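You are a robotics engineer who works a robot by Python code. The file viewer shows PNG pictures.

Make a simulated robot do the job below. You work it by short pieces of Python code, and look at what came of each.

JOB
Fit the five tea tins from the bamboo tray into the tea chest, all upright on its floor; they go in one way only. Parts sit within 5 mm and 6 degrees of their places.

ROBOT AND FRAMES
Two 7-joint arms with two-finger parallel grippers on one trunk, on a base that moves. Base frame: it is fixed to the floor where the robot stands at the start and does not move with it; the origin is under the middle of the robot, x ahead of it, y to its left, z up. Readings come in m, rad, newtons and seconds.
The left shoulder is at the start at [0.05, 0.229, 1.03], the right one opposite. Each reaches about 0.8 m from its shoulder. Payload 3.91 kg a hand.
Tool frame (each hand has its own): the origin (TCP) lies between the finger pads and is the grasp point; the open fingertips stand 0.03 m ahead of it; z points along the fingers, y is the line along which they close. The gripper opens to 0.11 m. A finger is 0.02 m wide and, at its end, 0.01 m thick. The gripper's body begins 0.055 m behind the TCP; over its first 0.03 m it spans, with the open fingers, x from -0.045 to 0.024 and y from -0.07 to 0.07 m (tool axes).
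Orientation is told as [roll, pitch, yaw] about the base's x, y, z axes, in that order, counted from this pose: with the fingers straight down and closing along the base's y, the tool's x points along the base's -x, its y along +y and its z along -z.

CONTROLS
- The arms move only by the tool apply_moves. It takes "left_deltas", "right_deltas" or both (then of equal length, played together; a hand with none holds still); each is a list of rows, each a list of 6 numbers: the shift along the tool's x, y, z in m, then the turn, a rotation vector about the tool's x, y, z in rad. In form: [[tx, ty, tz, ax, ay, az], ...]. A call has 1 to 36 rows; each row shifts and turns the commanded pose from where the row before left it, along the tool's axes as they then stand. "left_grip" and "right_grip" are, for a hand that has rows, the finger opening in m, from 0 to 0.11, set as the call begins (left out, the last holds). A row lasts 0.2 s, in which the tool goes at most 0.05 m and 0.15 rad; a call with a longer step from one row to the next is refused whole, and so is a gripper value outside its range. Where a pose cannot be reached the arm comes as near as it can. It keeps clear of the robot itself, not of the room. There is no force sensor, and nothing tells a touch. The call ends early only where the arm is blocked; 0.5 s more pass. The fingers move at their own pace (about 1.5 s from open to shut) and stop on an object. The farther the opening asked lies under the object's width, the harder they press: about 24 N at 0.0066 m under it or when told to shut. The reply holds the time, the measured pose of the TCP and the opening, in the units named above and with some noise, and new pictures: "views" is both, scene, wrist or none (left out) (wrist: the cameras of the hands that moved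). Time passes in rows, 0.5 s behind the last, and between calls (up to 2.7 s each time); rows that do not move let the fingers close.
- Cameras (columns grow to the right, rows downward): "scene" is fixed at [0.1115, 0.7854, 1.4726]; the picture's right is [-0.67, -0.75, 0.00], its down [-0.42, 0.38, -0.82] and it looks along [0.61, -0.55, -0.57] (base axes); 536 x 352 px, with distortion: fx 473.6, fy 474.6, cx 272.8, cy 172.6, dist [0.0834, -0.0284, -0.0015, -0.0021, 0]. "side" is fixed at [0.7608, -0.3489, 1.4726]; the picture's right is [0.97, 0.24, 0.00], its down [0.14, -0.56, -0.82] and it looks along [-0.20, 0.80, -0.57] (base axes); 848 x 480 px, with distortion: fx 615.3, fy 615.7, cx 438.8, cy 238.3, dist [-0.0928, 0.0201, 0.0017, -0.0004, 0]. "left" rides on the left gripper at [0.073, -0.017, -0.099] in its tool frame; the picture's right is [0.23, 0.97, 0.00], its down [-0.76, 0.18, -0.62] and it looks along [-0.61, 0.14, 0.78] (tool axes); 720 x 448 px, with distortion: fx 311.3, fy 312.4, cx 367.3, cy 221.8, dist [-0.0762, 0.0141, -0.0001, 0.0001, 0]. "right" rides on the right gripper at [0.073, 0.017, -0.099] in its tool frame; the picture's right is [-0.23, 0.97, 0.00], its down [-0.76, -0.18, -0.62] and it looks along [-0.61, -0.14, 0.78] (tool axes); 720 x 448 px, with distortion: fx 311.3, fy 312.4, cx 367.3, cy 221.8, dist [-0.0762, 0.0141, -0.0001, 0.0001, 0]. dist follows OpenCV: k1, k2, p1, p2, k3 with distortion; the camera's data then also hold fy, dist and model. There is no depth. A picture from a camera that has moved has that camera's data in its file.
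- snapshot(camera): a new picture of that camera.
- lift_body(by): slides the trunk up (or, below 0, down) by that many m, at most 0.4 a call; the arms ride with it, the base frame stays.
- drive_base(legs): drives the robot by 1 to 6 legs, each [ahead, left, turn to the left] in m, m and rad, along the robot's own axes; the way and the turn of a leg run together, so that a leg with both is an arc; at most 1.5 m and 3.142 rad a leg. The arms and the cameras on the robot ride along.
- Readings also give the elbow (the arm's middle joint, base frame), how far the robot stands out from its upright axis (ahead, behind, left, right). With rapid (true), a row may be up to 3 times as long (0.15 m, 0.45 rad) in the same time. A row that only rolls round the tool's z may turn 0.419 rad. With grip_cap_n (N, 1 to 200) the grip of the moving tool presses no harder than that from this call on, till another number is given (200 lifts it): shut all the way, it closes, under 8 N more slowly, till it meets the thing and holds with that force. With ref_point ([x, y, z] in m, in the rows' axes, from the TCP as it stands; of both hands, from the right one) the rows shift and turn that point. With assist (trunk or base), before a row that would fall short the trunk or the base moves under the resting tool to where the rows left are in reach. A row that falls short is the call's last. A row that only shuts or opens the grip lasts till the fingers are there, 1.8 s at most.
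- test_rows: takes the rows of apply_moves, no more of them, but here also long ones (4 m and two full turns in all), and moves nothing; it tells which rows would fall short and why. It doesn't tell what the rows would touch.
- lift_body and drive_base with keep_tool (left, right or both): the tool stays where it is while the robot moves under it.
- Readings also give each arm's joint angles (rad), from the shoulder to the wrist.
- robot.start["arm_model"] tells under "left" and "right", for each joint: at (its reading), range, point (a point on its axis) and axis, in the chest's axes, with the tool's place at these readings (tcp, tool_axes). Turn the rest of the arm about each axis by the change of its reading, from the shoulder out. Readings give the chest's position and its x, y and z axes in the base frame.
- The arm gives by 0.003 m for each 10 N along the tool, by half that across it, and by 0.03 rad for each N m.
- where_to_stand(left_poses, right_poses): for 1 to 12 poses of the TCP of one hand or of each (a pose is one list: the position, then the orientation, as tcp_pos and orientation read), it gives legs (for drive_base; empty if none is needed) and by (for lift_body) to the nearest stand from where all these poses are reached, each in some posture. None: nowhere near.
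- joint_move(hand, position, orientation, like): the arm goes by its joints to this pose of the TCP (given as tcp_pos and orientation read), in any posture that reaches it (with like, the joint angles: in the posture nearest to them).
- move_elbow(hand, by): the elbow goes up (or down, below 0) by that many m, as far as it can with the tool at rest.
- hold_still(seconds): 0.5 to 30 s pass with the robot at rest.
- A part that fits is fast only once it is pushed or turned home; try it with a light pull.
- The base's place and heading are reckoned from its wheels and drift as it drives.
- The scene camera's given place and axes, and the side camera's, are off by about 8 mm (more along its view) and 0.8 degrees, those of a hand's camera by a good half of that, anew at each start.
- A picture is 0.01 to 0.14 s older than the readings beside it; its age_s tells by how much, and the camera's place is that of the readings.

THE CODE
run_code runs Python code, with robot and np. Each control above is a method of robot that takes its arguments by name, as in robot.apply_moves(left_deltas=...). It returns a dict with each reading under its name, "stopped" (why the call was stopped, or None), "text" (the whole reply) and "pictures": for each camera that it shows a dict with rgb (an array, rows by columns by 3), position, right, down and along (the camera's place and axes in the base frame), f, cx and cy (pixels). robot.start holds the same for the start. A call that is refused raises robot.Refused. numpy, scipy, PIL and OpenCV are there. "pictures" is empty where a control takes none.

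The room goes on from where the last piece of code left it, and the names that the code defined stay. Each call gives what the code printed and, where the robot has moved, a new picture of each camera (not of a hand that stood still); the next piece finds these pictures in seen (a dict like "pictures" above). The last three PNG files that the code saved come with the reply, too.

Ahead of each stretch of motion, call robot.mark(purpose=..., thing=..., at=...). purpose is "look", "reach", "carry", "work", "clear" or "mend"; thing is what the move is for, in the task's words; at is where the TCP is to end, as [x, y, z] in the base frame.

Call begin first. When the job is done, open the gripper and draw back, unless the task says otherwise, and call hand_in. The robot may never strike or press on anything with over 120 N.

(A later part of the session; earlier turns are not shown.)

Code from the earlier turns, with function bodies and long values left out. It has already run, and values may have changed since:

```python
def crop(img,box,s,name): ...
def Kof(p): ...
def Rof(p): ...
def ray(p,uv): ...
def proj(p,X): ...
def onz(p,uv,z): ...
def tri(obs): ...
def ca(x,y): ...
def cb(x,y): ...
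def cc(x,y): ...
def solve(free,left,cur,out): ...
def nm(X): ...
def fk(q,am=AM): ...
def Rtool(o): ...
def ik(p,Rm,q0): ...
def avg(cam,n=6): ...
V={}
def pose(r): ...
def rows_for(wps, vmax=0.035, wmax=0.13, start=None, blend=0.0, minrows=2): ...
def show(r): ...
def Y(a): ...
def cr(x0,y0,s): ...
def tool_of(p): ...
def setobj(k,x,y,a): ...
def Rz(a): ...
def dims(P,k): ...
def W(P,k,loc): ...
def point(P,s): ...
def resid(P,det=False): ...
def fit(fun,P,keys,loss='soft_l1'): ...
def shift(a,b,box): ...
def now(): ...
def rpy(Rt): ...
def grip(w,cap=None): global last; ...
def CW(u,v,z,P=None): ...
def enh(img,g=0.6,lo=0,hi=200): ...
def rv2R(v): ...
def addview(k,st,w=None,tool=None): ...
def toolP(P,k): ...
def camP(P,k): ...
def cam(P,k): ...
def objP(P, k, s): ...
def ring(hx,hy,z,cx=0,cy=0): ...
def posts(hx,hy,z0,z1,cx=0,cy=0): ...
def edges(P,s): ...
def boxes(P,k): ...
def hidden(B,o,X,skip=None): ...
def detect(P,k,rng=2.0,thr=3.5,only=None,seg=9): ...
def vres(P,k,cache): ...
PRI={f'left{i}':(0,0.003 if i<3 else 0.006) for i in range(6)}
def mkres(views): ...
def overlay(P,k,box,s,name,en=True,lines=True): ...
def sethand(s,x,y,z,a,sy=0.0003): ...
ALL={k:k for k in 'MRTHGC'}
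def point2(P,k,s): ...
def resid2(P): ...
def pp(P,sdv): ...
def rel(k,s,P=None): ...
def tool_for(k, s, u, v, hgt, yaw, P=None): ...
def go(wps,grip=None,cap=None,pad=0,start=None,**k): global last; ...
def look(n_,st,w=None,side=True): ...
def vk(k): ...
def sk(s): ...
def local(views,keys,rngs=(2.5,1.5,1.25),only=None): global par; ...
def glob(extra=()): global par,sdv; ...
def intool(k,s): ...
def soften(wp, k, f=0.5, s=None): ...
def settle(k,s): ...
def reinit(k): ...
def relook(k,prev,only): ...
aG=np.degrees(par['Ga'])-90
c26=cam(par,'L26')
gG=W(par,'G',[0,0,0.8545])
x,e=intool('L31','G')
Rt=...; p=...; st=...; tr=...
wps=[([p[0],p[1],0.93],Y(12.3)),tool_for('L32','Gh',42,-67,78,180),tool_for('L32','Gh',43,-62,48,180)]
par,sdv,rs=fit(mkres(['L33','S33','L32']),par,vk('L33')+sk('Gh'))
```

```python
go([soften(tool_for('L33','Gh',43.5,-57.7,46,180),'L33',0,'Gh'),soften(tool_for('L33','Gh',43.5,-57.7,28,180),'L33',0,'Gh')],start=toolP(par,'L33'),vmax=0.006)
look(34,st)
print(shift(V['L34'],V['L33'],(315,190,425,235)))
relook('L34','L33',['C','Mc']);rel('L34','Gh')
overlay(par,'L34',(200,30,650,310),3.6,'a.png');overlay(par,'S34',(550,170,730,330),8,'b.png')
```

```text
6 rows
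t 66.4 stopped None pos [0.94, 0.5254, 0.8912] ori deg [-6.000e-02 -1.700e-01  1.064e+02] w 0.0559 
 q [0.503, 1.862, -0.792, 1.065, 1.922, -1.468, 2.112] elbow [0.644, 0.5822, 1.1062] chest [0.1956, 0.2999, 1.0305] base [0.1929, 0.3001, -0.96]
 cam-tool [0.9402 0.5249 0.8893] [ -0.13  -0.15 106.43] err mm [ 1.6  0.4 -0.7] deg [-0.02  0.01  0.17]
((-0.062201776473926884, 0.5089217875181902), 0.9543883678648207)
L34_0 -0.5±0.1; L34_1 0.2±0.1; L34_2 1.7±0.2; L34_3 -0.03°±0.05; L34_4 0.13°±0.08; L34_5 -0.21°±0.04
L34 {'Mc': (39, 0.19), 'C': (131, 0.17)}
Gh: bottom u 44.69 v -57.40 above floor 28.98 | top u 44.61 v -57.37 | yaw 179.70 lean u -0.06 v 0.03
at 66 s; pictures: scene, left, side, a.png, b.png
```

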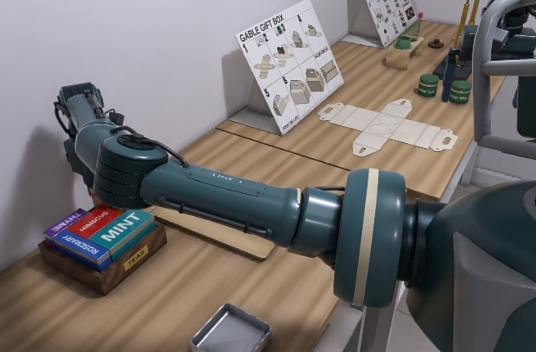

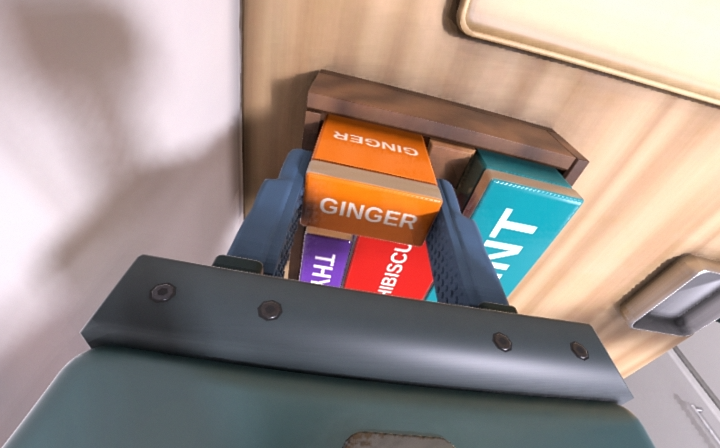

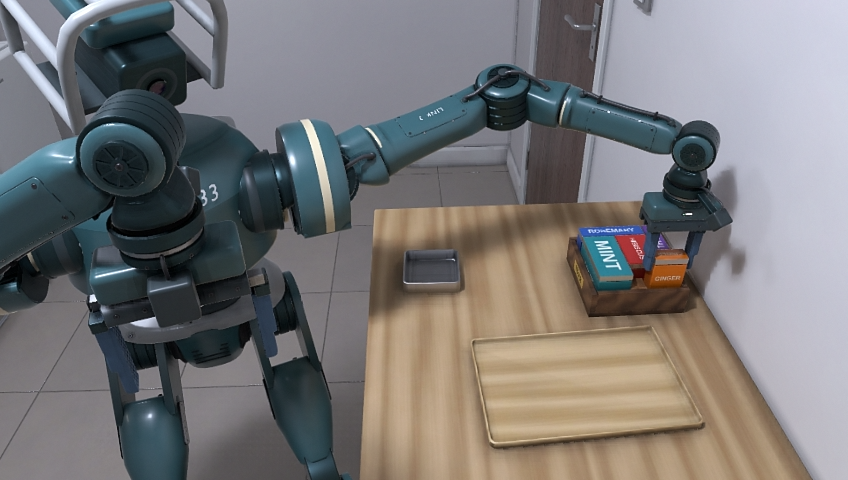

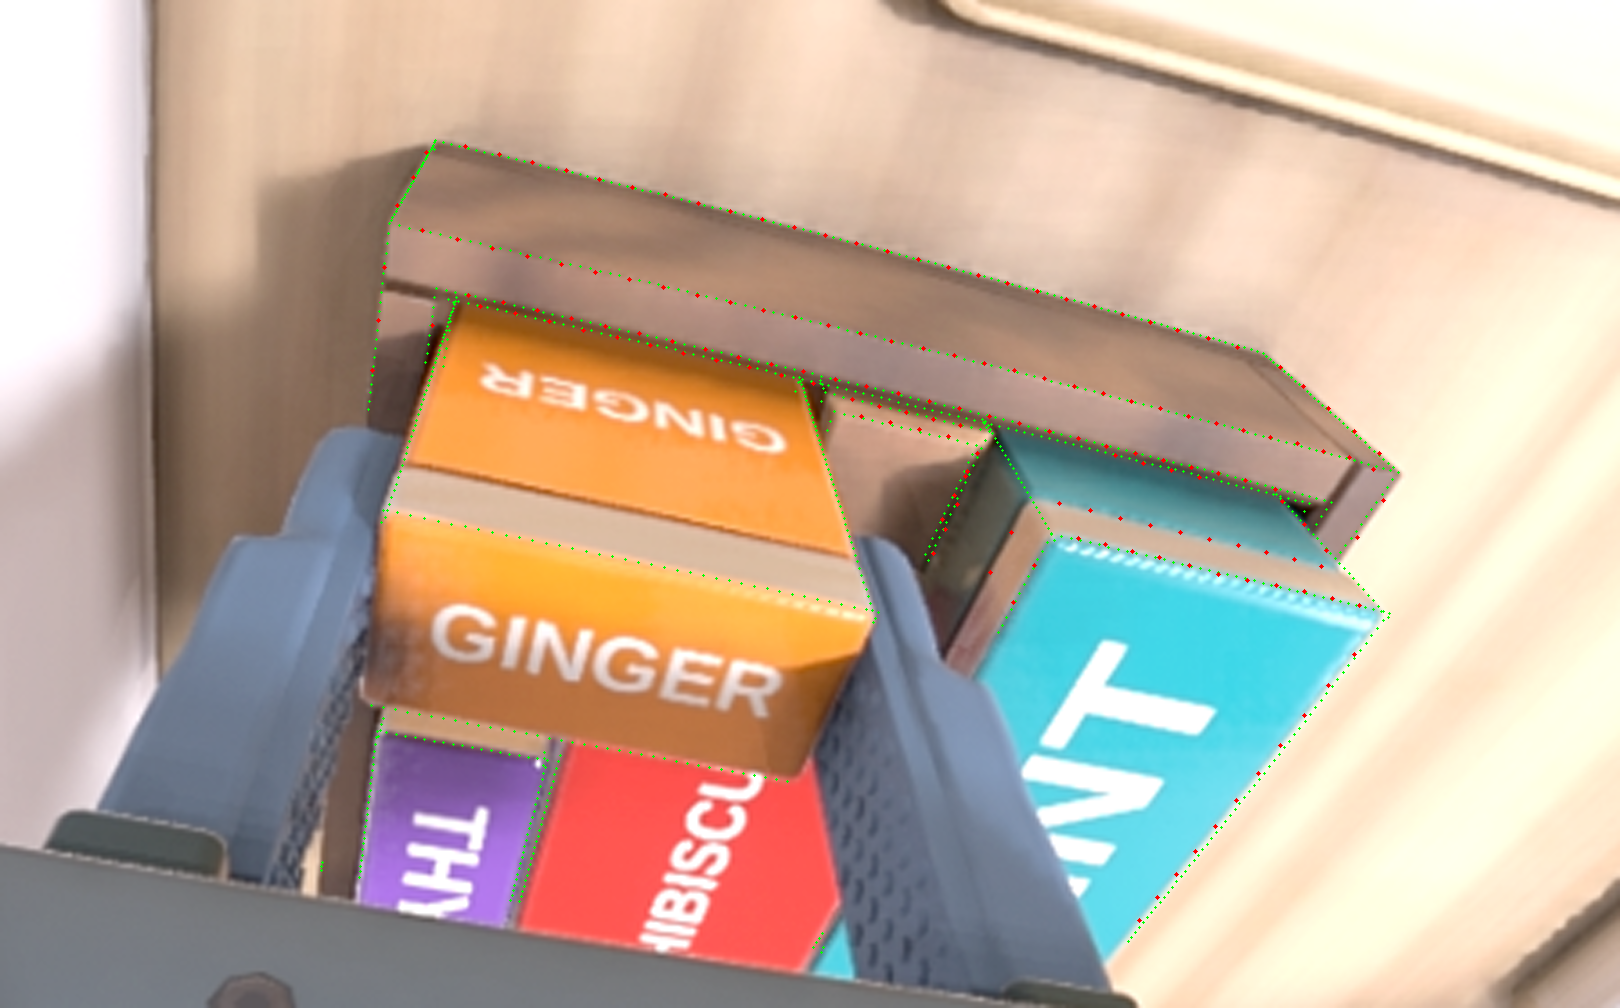

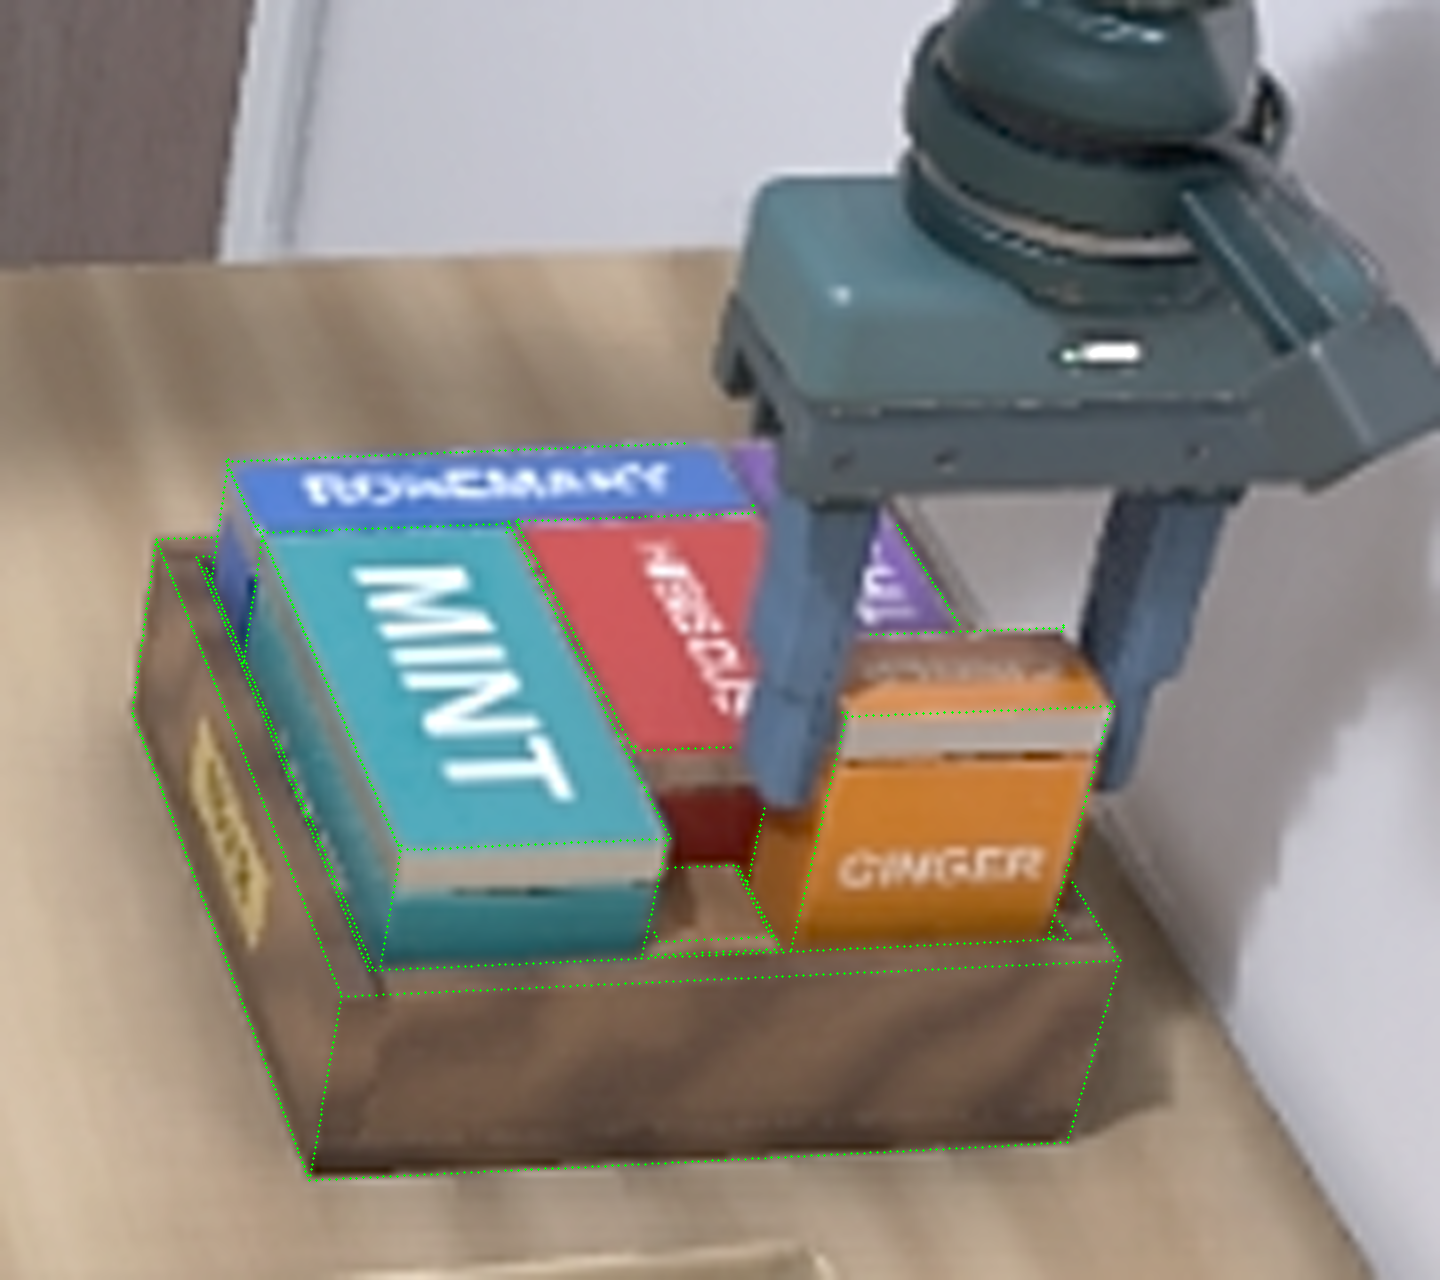

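```python
go([soften(tool_for('L34','Gh',43.6,-57.9,22,180),'L34',0,'Gh'),soften(tool_for('L34','Gh',43.5,-57.9,-0.5,180),'L34',0,'Gh')],start=toolP(par,'L34'),vmax=0.008)
look(35,st)
relook('L35','L34',['C','Mc']);rel('L35','Gh')
overlay(par,'L35',(200,30,650,310),3.6,'a.png');overlay(par,'S35',(550,170,730,330),8,'b.png')
```

```text
5 rows
t 67.7 stopped None pos [0.939, 0.5234, 0.8612] ori deg [ -0.23  -0.11 106.28] w 0.0559 
 q [0.518, 1.843, -0.876, 1.087, 1.939, -1.389, 2.119] elbow [0.6468, 0.5824, 1.0974] chest [0.1957, 0.2999, 1.0305] base [0.193, 0.3001, -0.96]
 cam-tool [0.9399 0.5236 0.8604] [-2.6000e-01 -2.0000e-02  1.0625e+02] err mm [ 1.1 -0.7 -1. ] deg [-0.26  0.14  0.03]
L35_0 -0.5±0.1; L35_1 0.1±0.1; L35_2 0.8±0.1; L35_3 0.01°±0.04; L35_4 0.14°±0.07; L35_5 -0.09°±0.04
L35 {'Mc': (39, 0.15), 'C': (156, 0.23)}
Gh: bottom u 44.09 v -58.85 above floor -0.70 | top u 43.87 v -58.71 | yaw 179.65 lean u -0.19 v 0.12
at 68 s; pictures: scene, left, side, a.png, b.png
```

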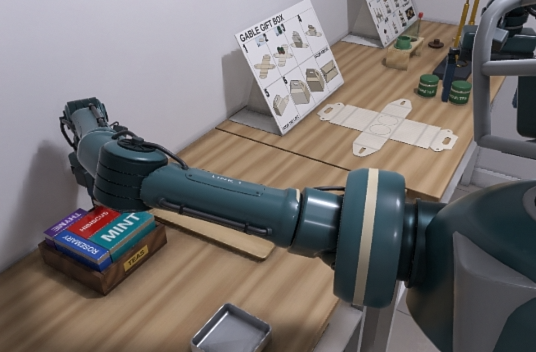

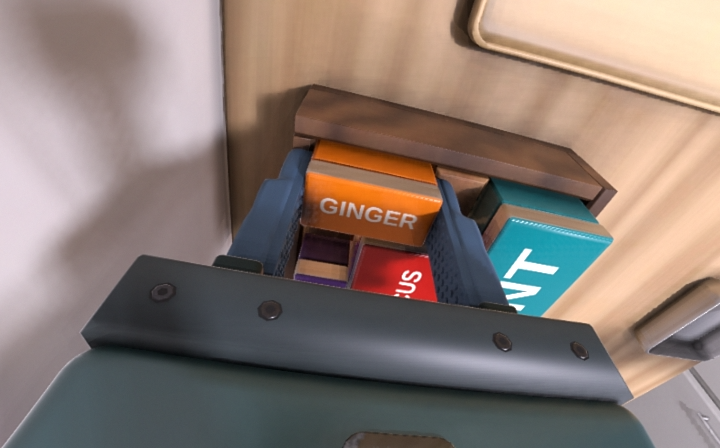

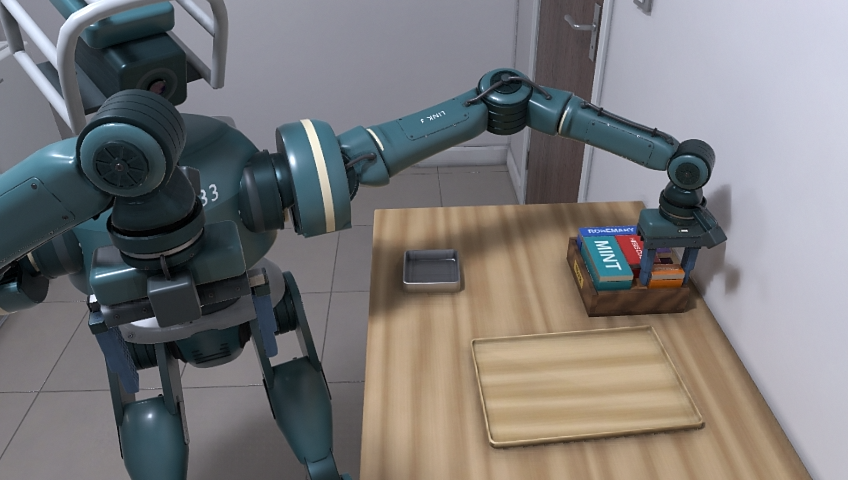

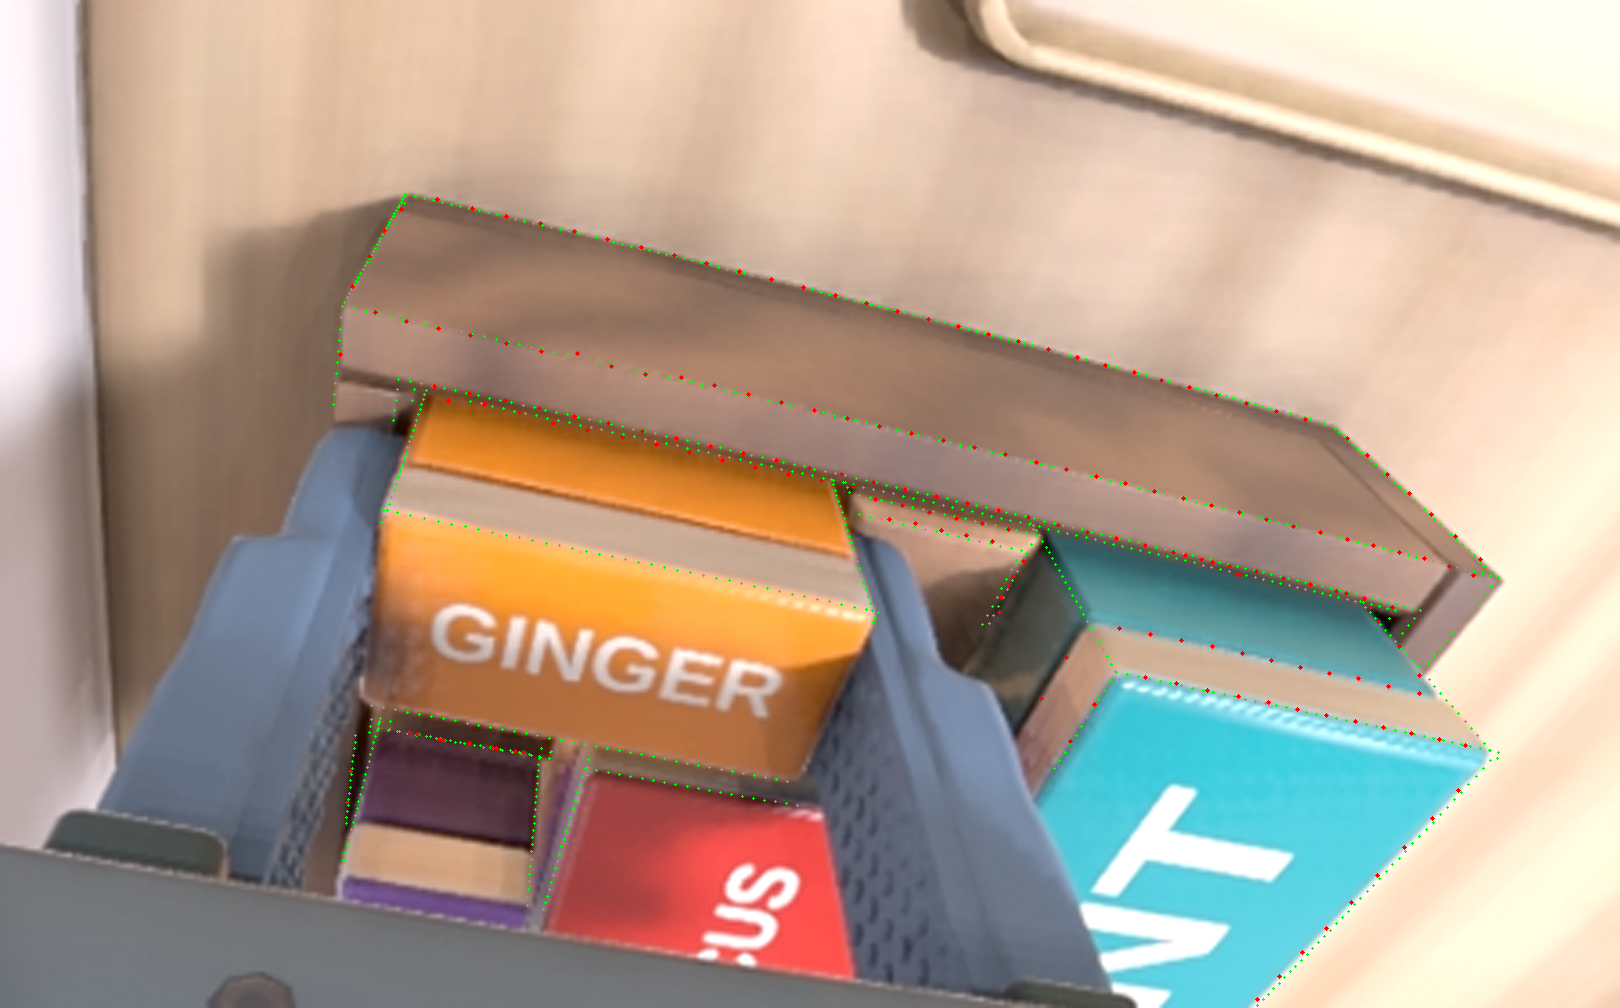

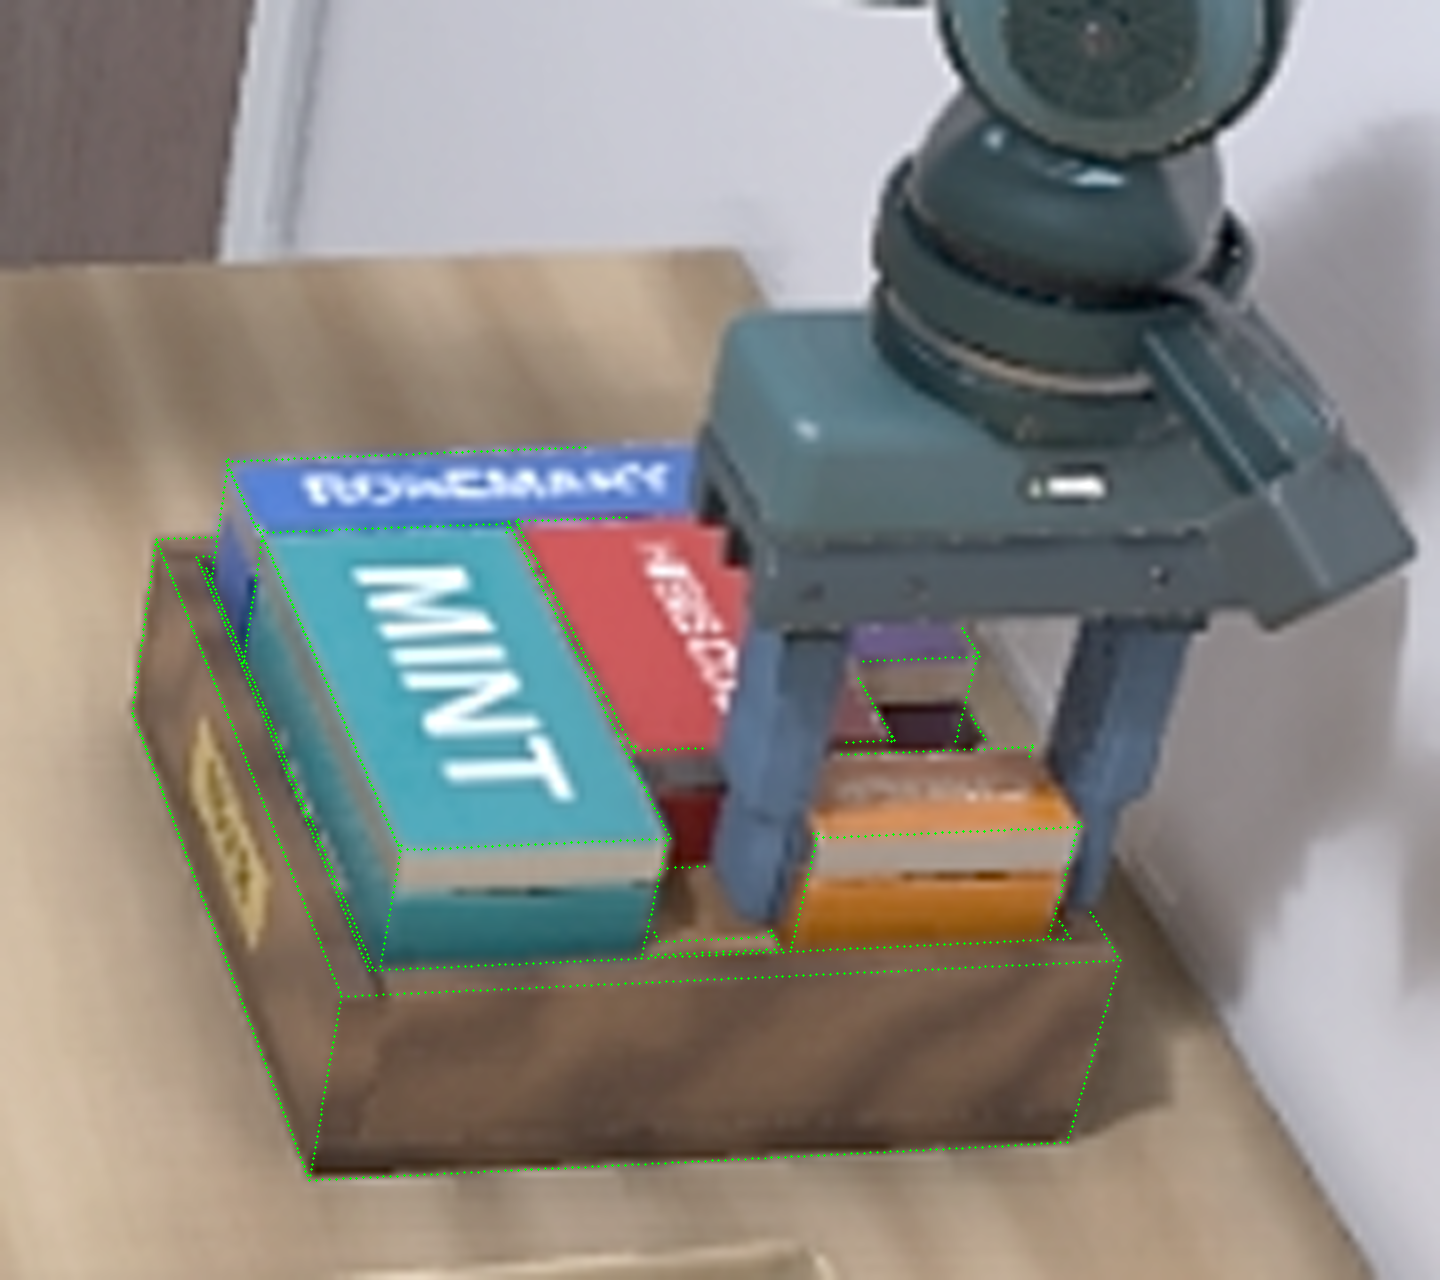

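```python
settle('L35','Gh')
p,Rt=now()
robot.mark(purpose="clear",thing="ginger tea tin",at=[0.82,0.45,1.02])
grip(0.067)
go([([p[0],p[1],0.91],Y(106.3))],vmax=0.02)
go([([0.82,0.45,1.02],Y(106.3))],grip=0.11,vmax=0.035)
st={'C':'C',**{k:k+'c' for k in 'MRTHG'}}
look(36,st);V['N36']=avg('scene');addview('N36',st,0.11,'L36')
local(['L36'],vk('L36'),rngs=(3,2,1.25),only=['C'])
keys=[]
for k in 'MRTHG': par[k+'cz']=0.;keys+=sk(k+'c')+[k+'cz']
local(['L36','S36','N36'],keys,rngs=(1.5,1.25),only=[k+'c' for k in 'MRTHG'])
for k in 'MRTHG': rel('L36',k+'c')
crop(V['L36']['rgb'],(150,60,520,300),4,'a.png');crop(V['S36']['rgb'],(550,200,720,330),8,'b.png');crop(V['N36']['rgb'],(25,180,185,305),9,'c.png')
```

```text
t 68.3 stopped None pos [0.9386, 0.5239, 0.8612] ori deg [-2.3000e-01 -6.0000e-02  1.0628e+02] w 0.0674 
 q [0.52, 1.847, -0.88, 1.091, 1.941, -1.388, 2.119] elbow [0.6482, 0.5822, 1.1018] chest [0.1958, 0.3, 1.0305] base [0.193, 0.3001, -0.96]
 cam-tool [0.9395 0.524  0.8604] [-2.8000e-01  1.0000e-02  1.0623e+02]
4 rows
t 69.5 stopped None pos [0.9389, 0.5237, 0.9112] ori deg [ -0.23  -0.11 106.28] w 0.0674 
 q [0.503, 1.878, -0.74, 1.066, 1.904, -1.517, 2.121] elbow [0.6438, 0.5818, 1.1111] chest [0.1958, 0.3, 1.0304] base [0.193, 0.3001, -0.96]
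 cam-tool [0.9384 0.524  0.9094] [-3.000e-01 -7.000e-02  1.063e+02] err mm [-1.4  0.5 -0.6] deg [-0.3  -0.07  0.  ]
7 rows
t 71.4 stopped None pos [0.8229, 0.449, 1.0216] ori deg [  0.34  -0.34 106.34] w 0.1098 
 q [0.602, 2.229, -0.642, 1.611, 2.103, -1.621, 2.475] elbow [0.5674, 0.6097, 1.1864] chest [0.1974, 0.2987, 1.0305] base [0.193, 0.3001, -0.96]
 cam-tool [0.8215 0.449  1.0202] [  0.25  -0.16 106.38] err mm [ 1.5 -1.   0.2] deg [ 0.25 -0.16  0.08]
L36_0 -0.3±0.3; L36_1 0.5±0.3; L36_2 0.6±0.4; L36_3 -0.05°±0.07; L36_4 0.11°±0.08; L36_5 0.01°±0.05
L36 {'C': (149, 0.34)}
Mcx 842.3±0.1; Mcy 541.4±0.1; Mca 106.49°±0.12; Mcz 0.6±0.2; Rcx 848.7±0.2; Rcy 619.4±0.2; Rca 16.73°±0.28; Rcz -0.6±0.2; Tcx 928.4±0.4; Tcy 612.7±0.4; Tca -73.45°±0.68; Tcz -0.6±0.4; Hcx 893.2±0.2; Hcy 573.1±0.3; Hca 108.09°±0.31; Hcz 0.6±0.4; Gcx 938.6±0.2; Gcy 524.5±0.2; Gca -163.74°±0.46; Gcz -0.2±0.4
L36 {'C': (149, 0.34), 'Mc': (65, 0.24), 'Rc': (14, 0.07), 'Tc': (5, 0.15), 'Hc': (21, 0.29), 'Gc': (33, 0.33)}
S36 {'Mc': (28, 0.28), 'Rc': (9, 0.2), 'Tc': (10, 0.28), 'Hc': (12, 0.41), 'Gc': (16, 0.24)}
N36 {'Mc': (23, 0.34), 'Rc': (20, 0.1), 'Tc': (9, 0.14), 'Hc': (6, 0.12), 'Gc': (6, 0.28)}
Mc: bottom u -43.84 v -14.64 above floor 0.65 | top u -43.84 v -14.64 | yaw 90.13 lean u 0.00 v 0.00
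Rc: bottom u -15.75 v 58.33 above floor -0.56 | top u -15.75 v 58.33 | yaw 0.37 lean u 0.00 v 0.00
Tc: bottom u 58.83 v 29.49 above floor -0.58 | top u 58.83 v 29.49 | yaw -89.81 lean u 0.00 v 0.00
Hc: bottom u 13.87 v 1.45 above floor 0.57 | top u 13.87 v 1.45 | yaw 91.73 lean u 0.00 v 0.00
Gc: bottom u 43.80 v -58.06 above floor -0.24 | top u 43.80 v -58.06 | yaw 179.90 lean u 0.00 v 0.00
at 71 s; pictures: scene, left, side, a.png, b.png, c.png
```

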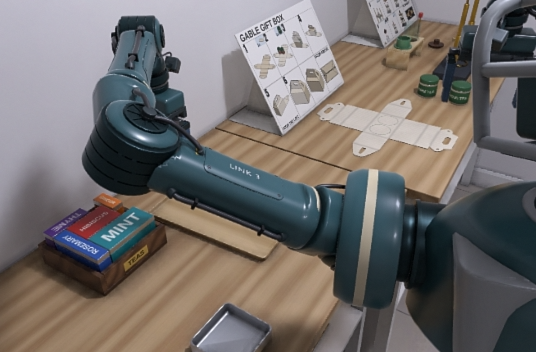

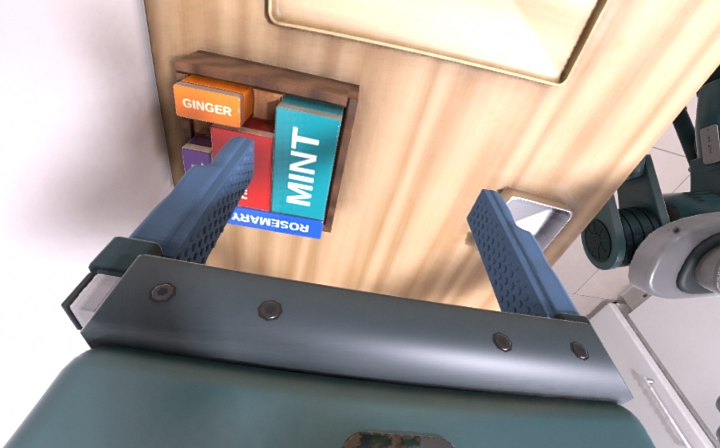

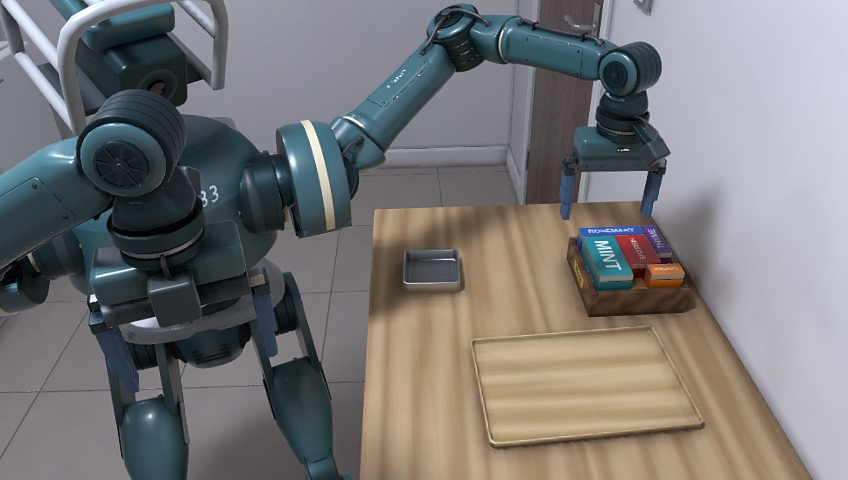

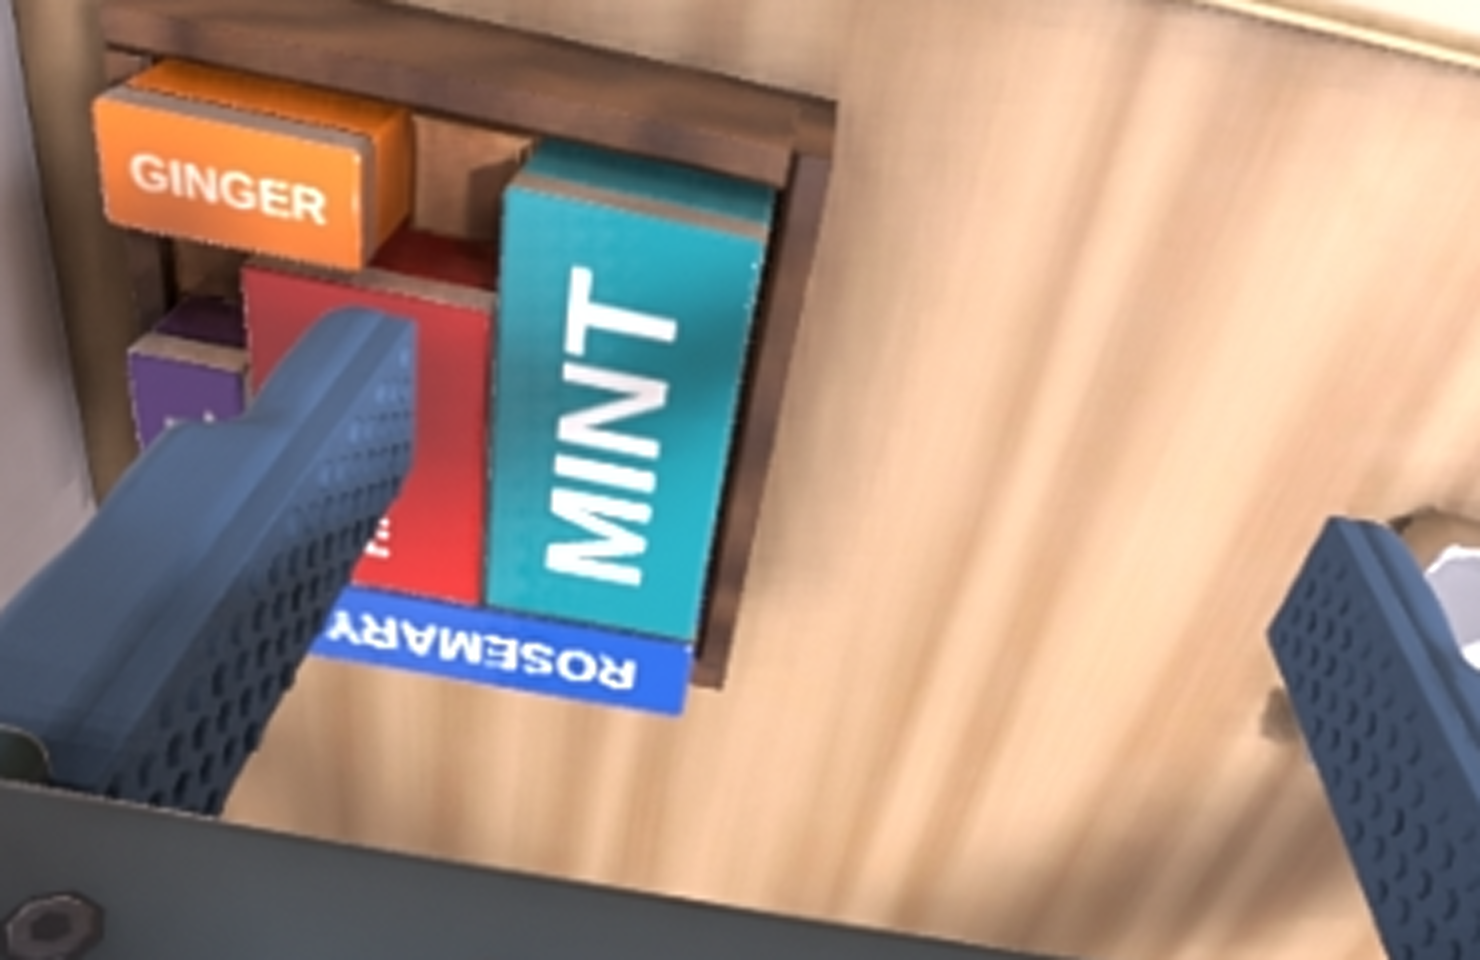

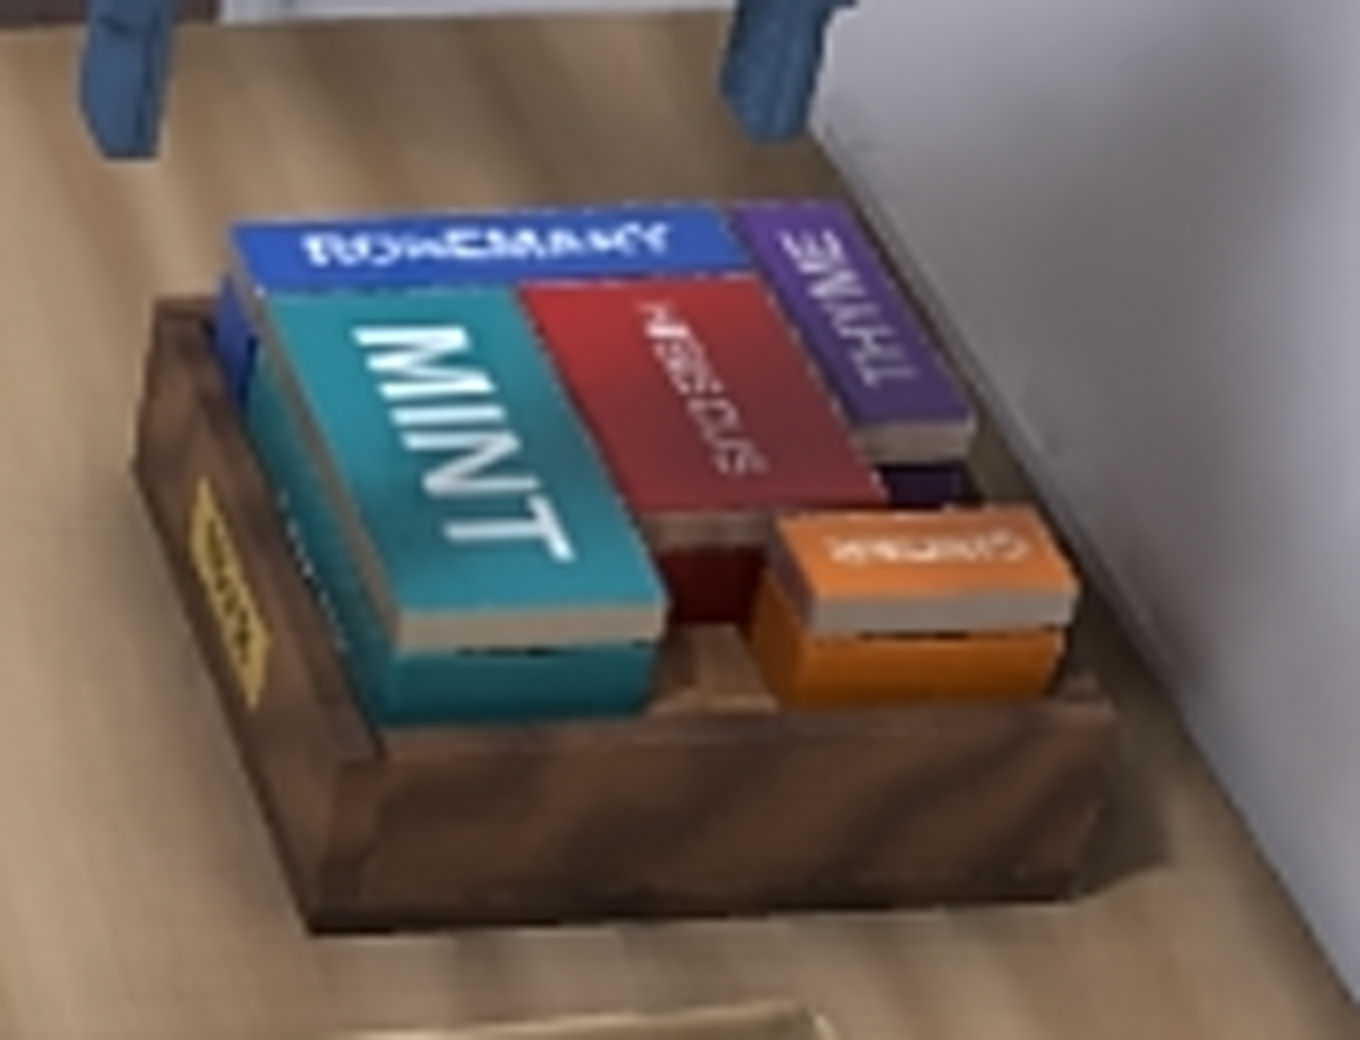

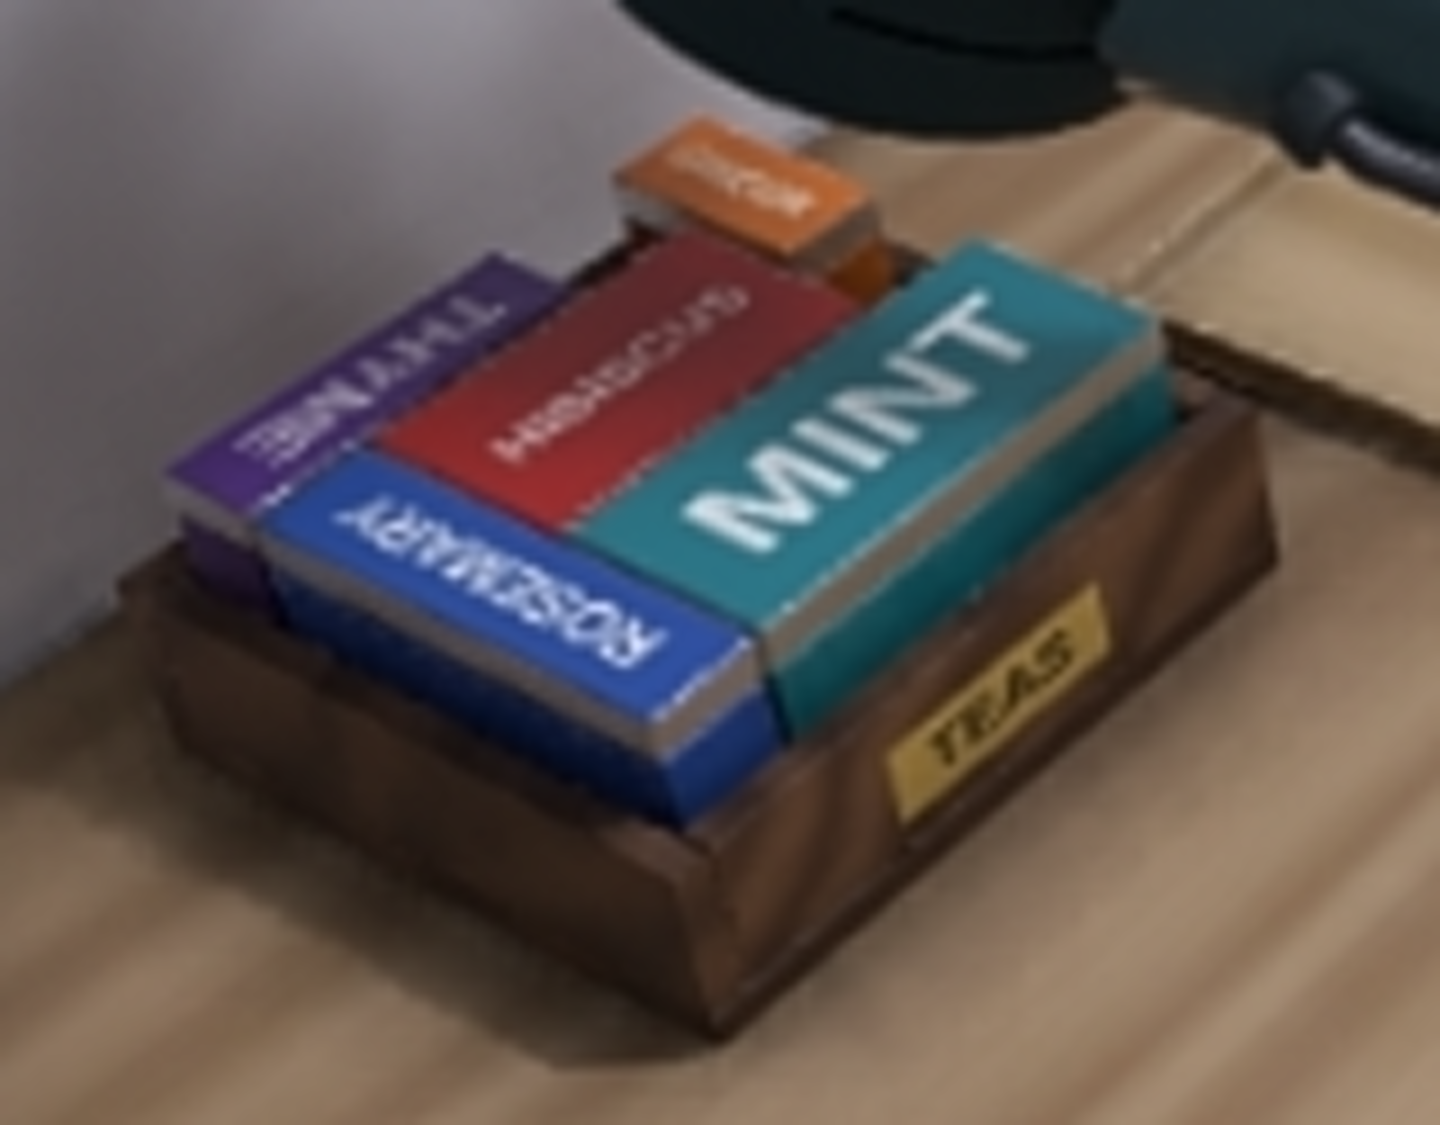

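Request:
hand_in()

```text
Handed in.
```

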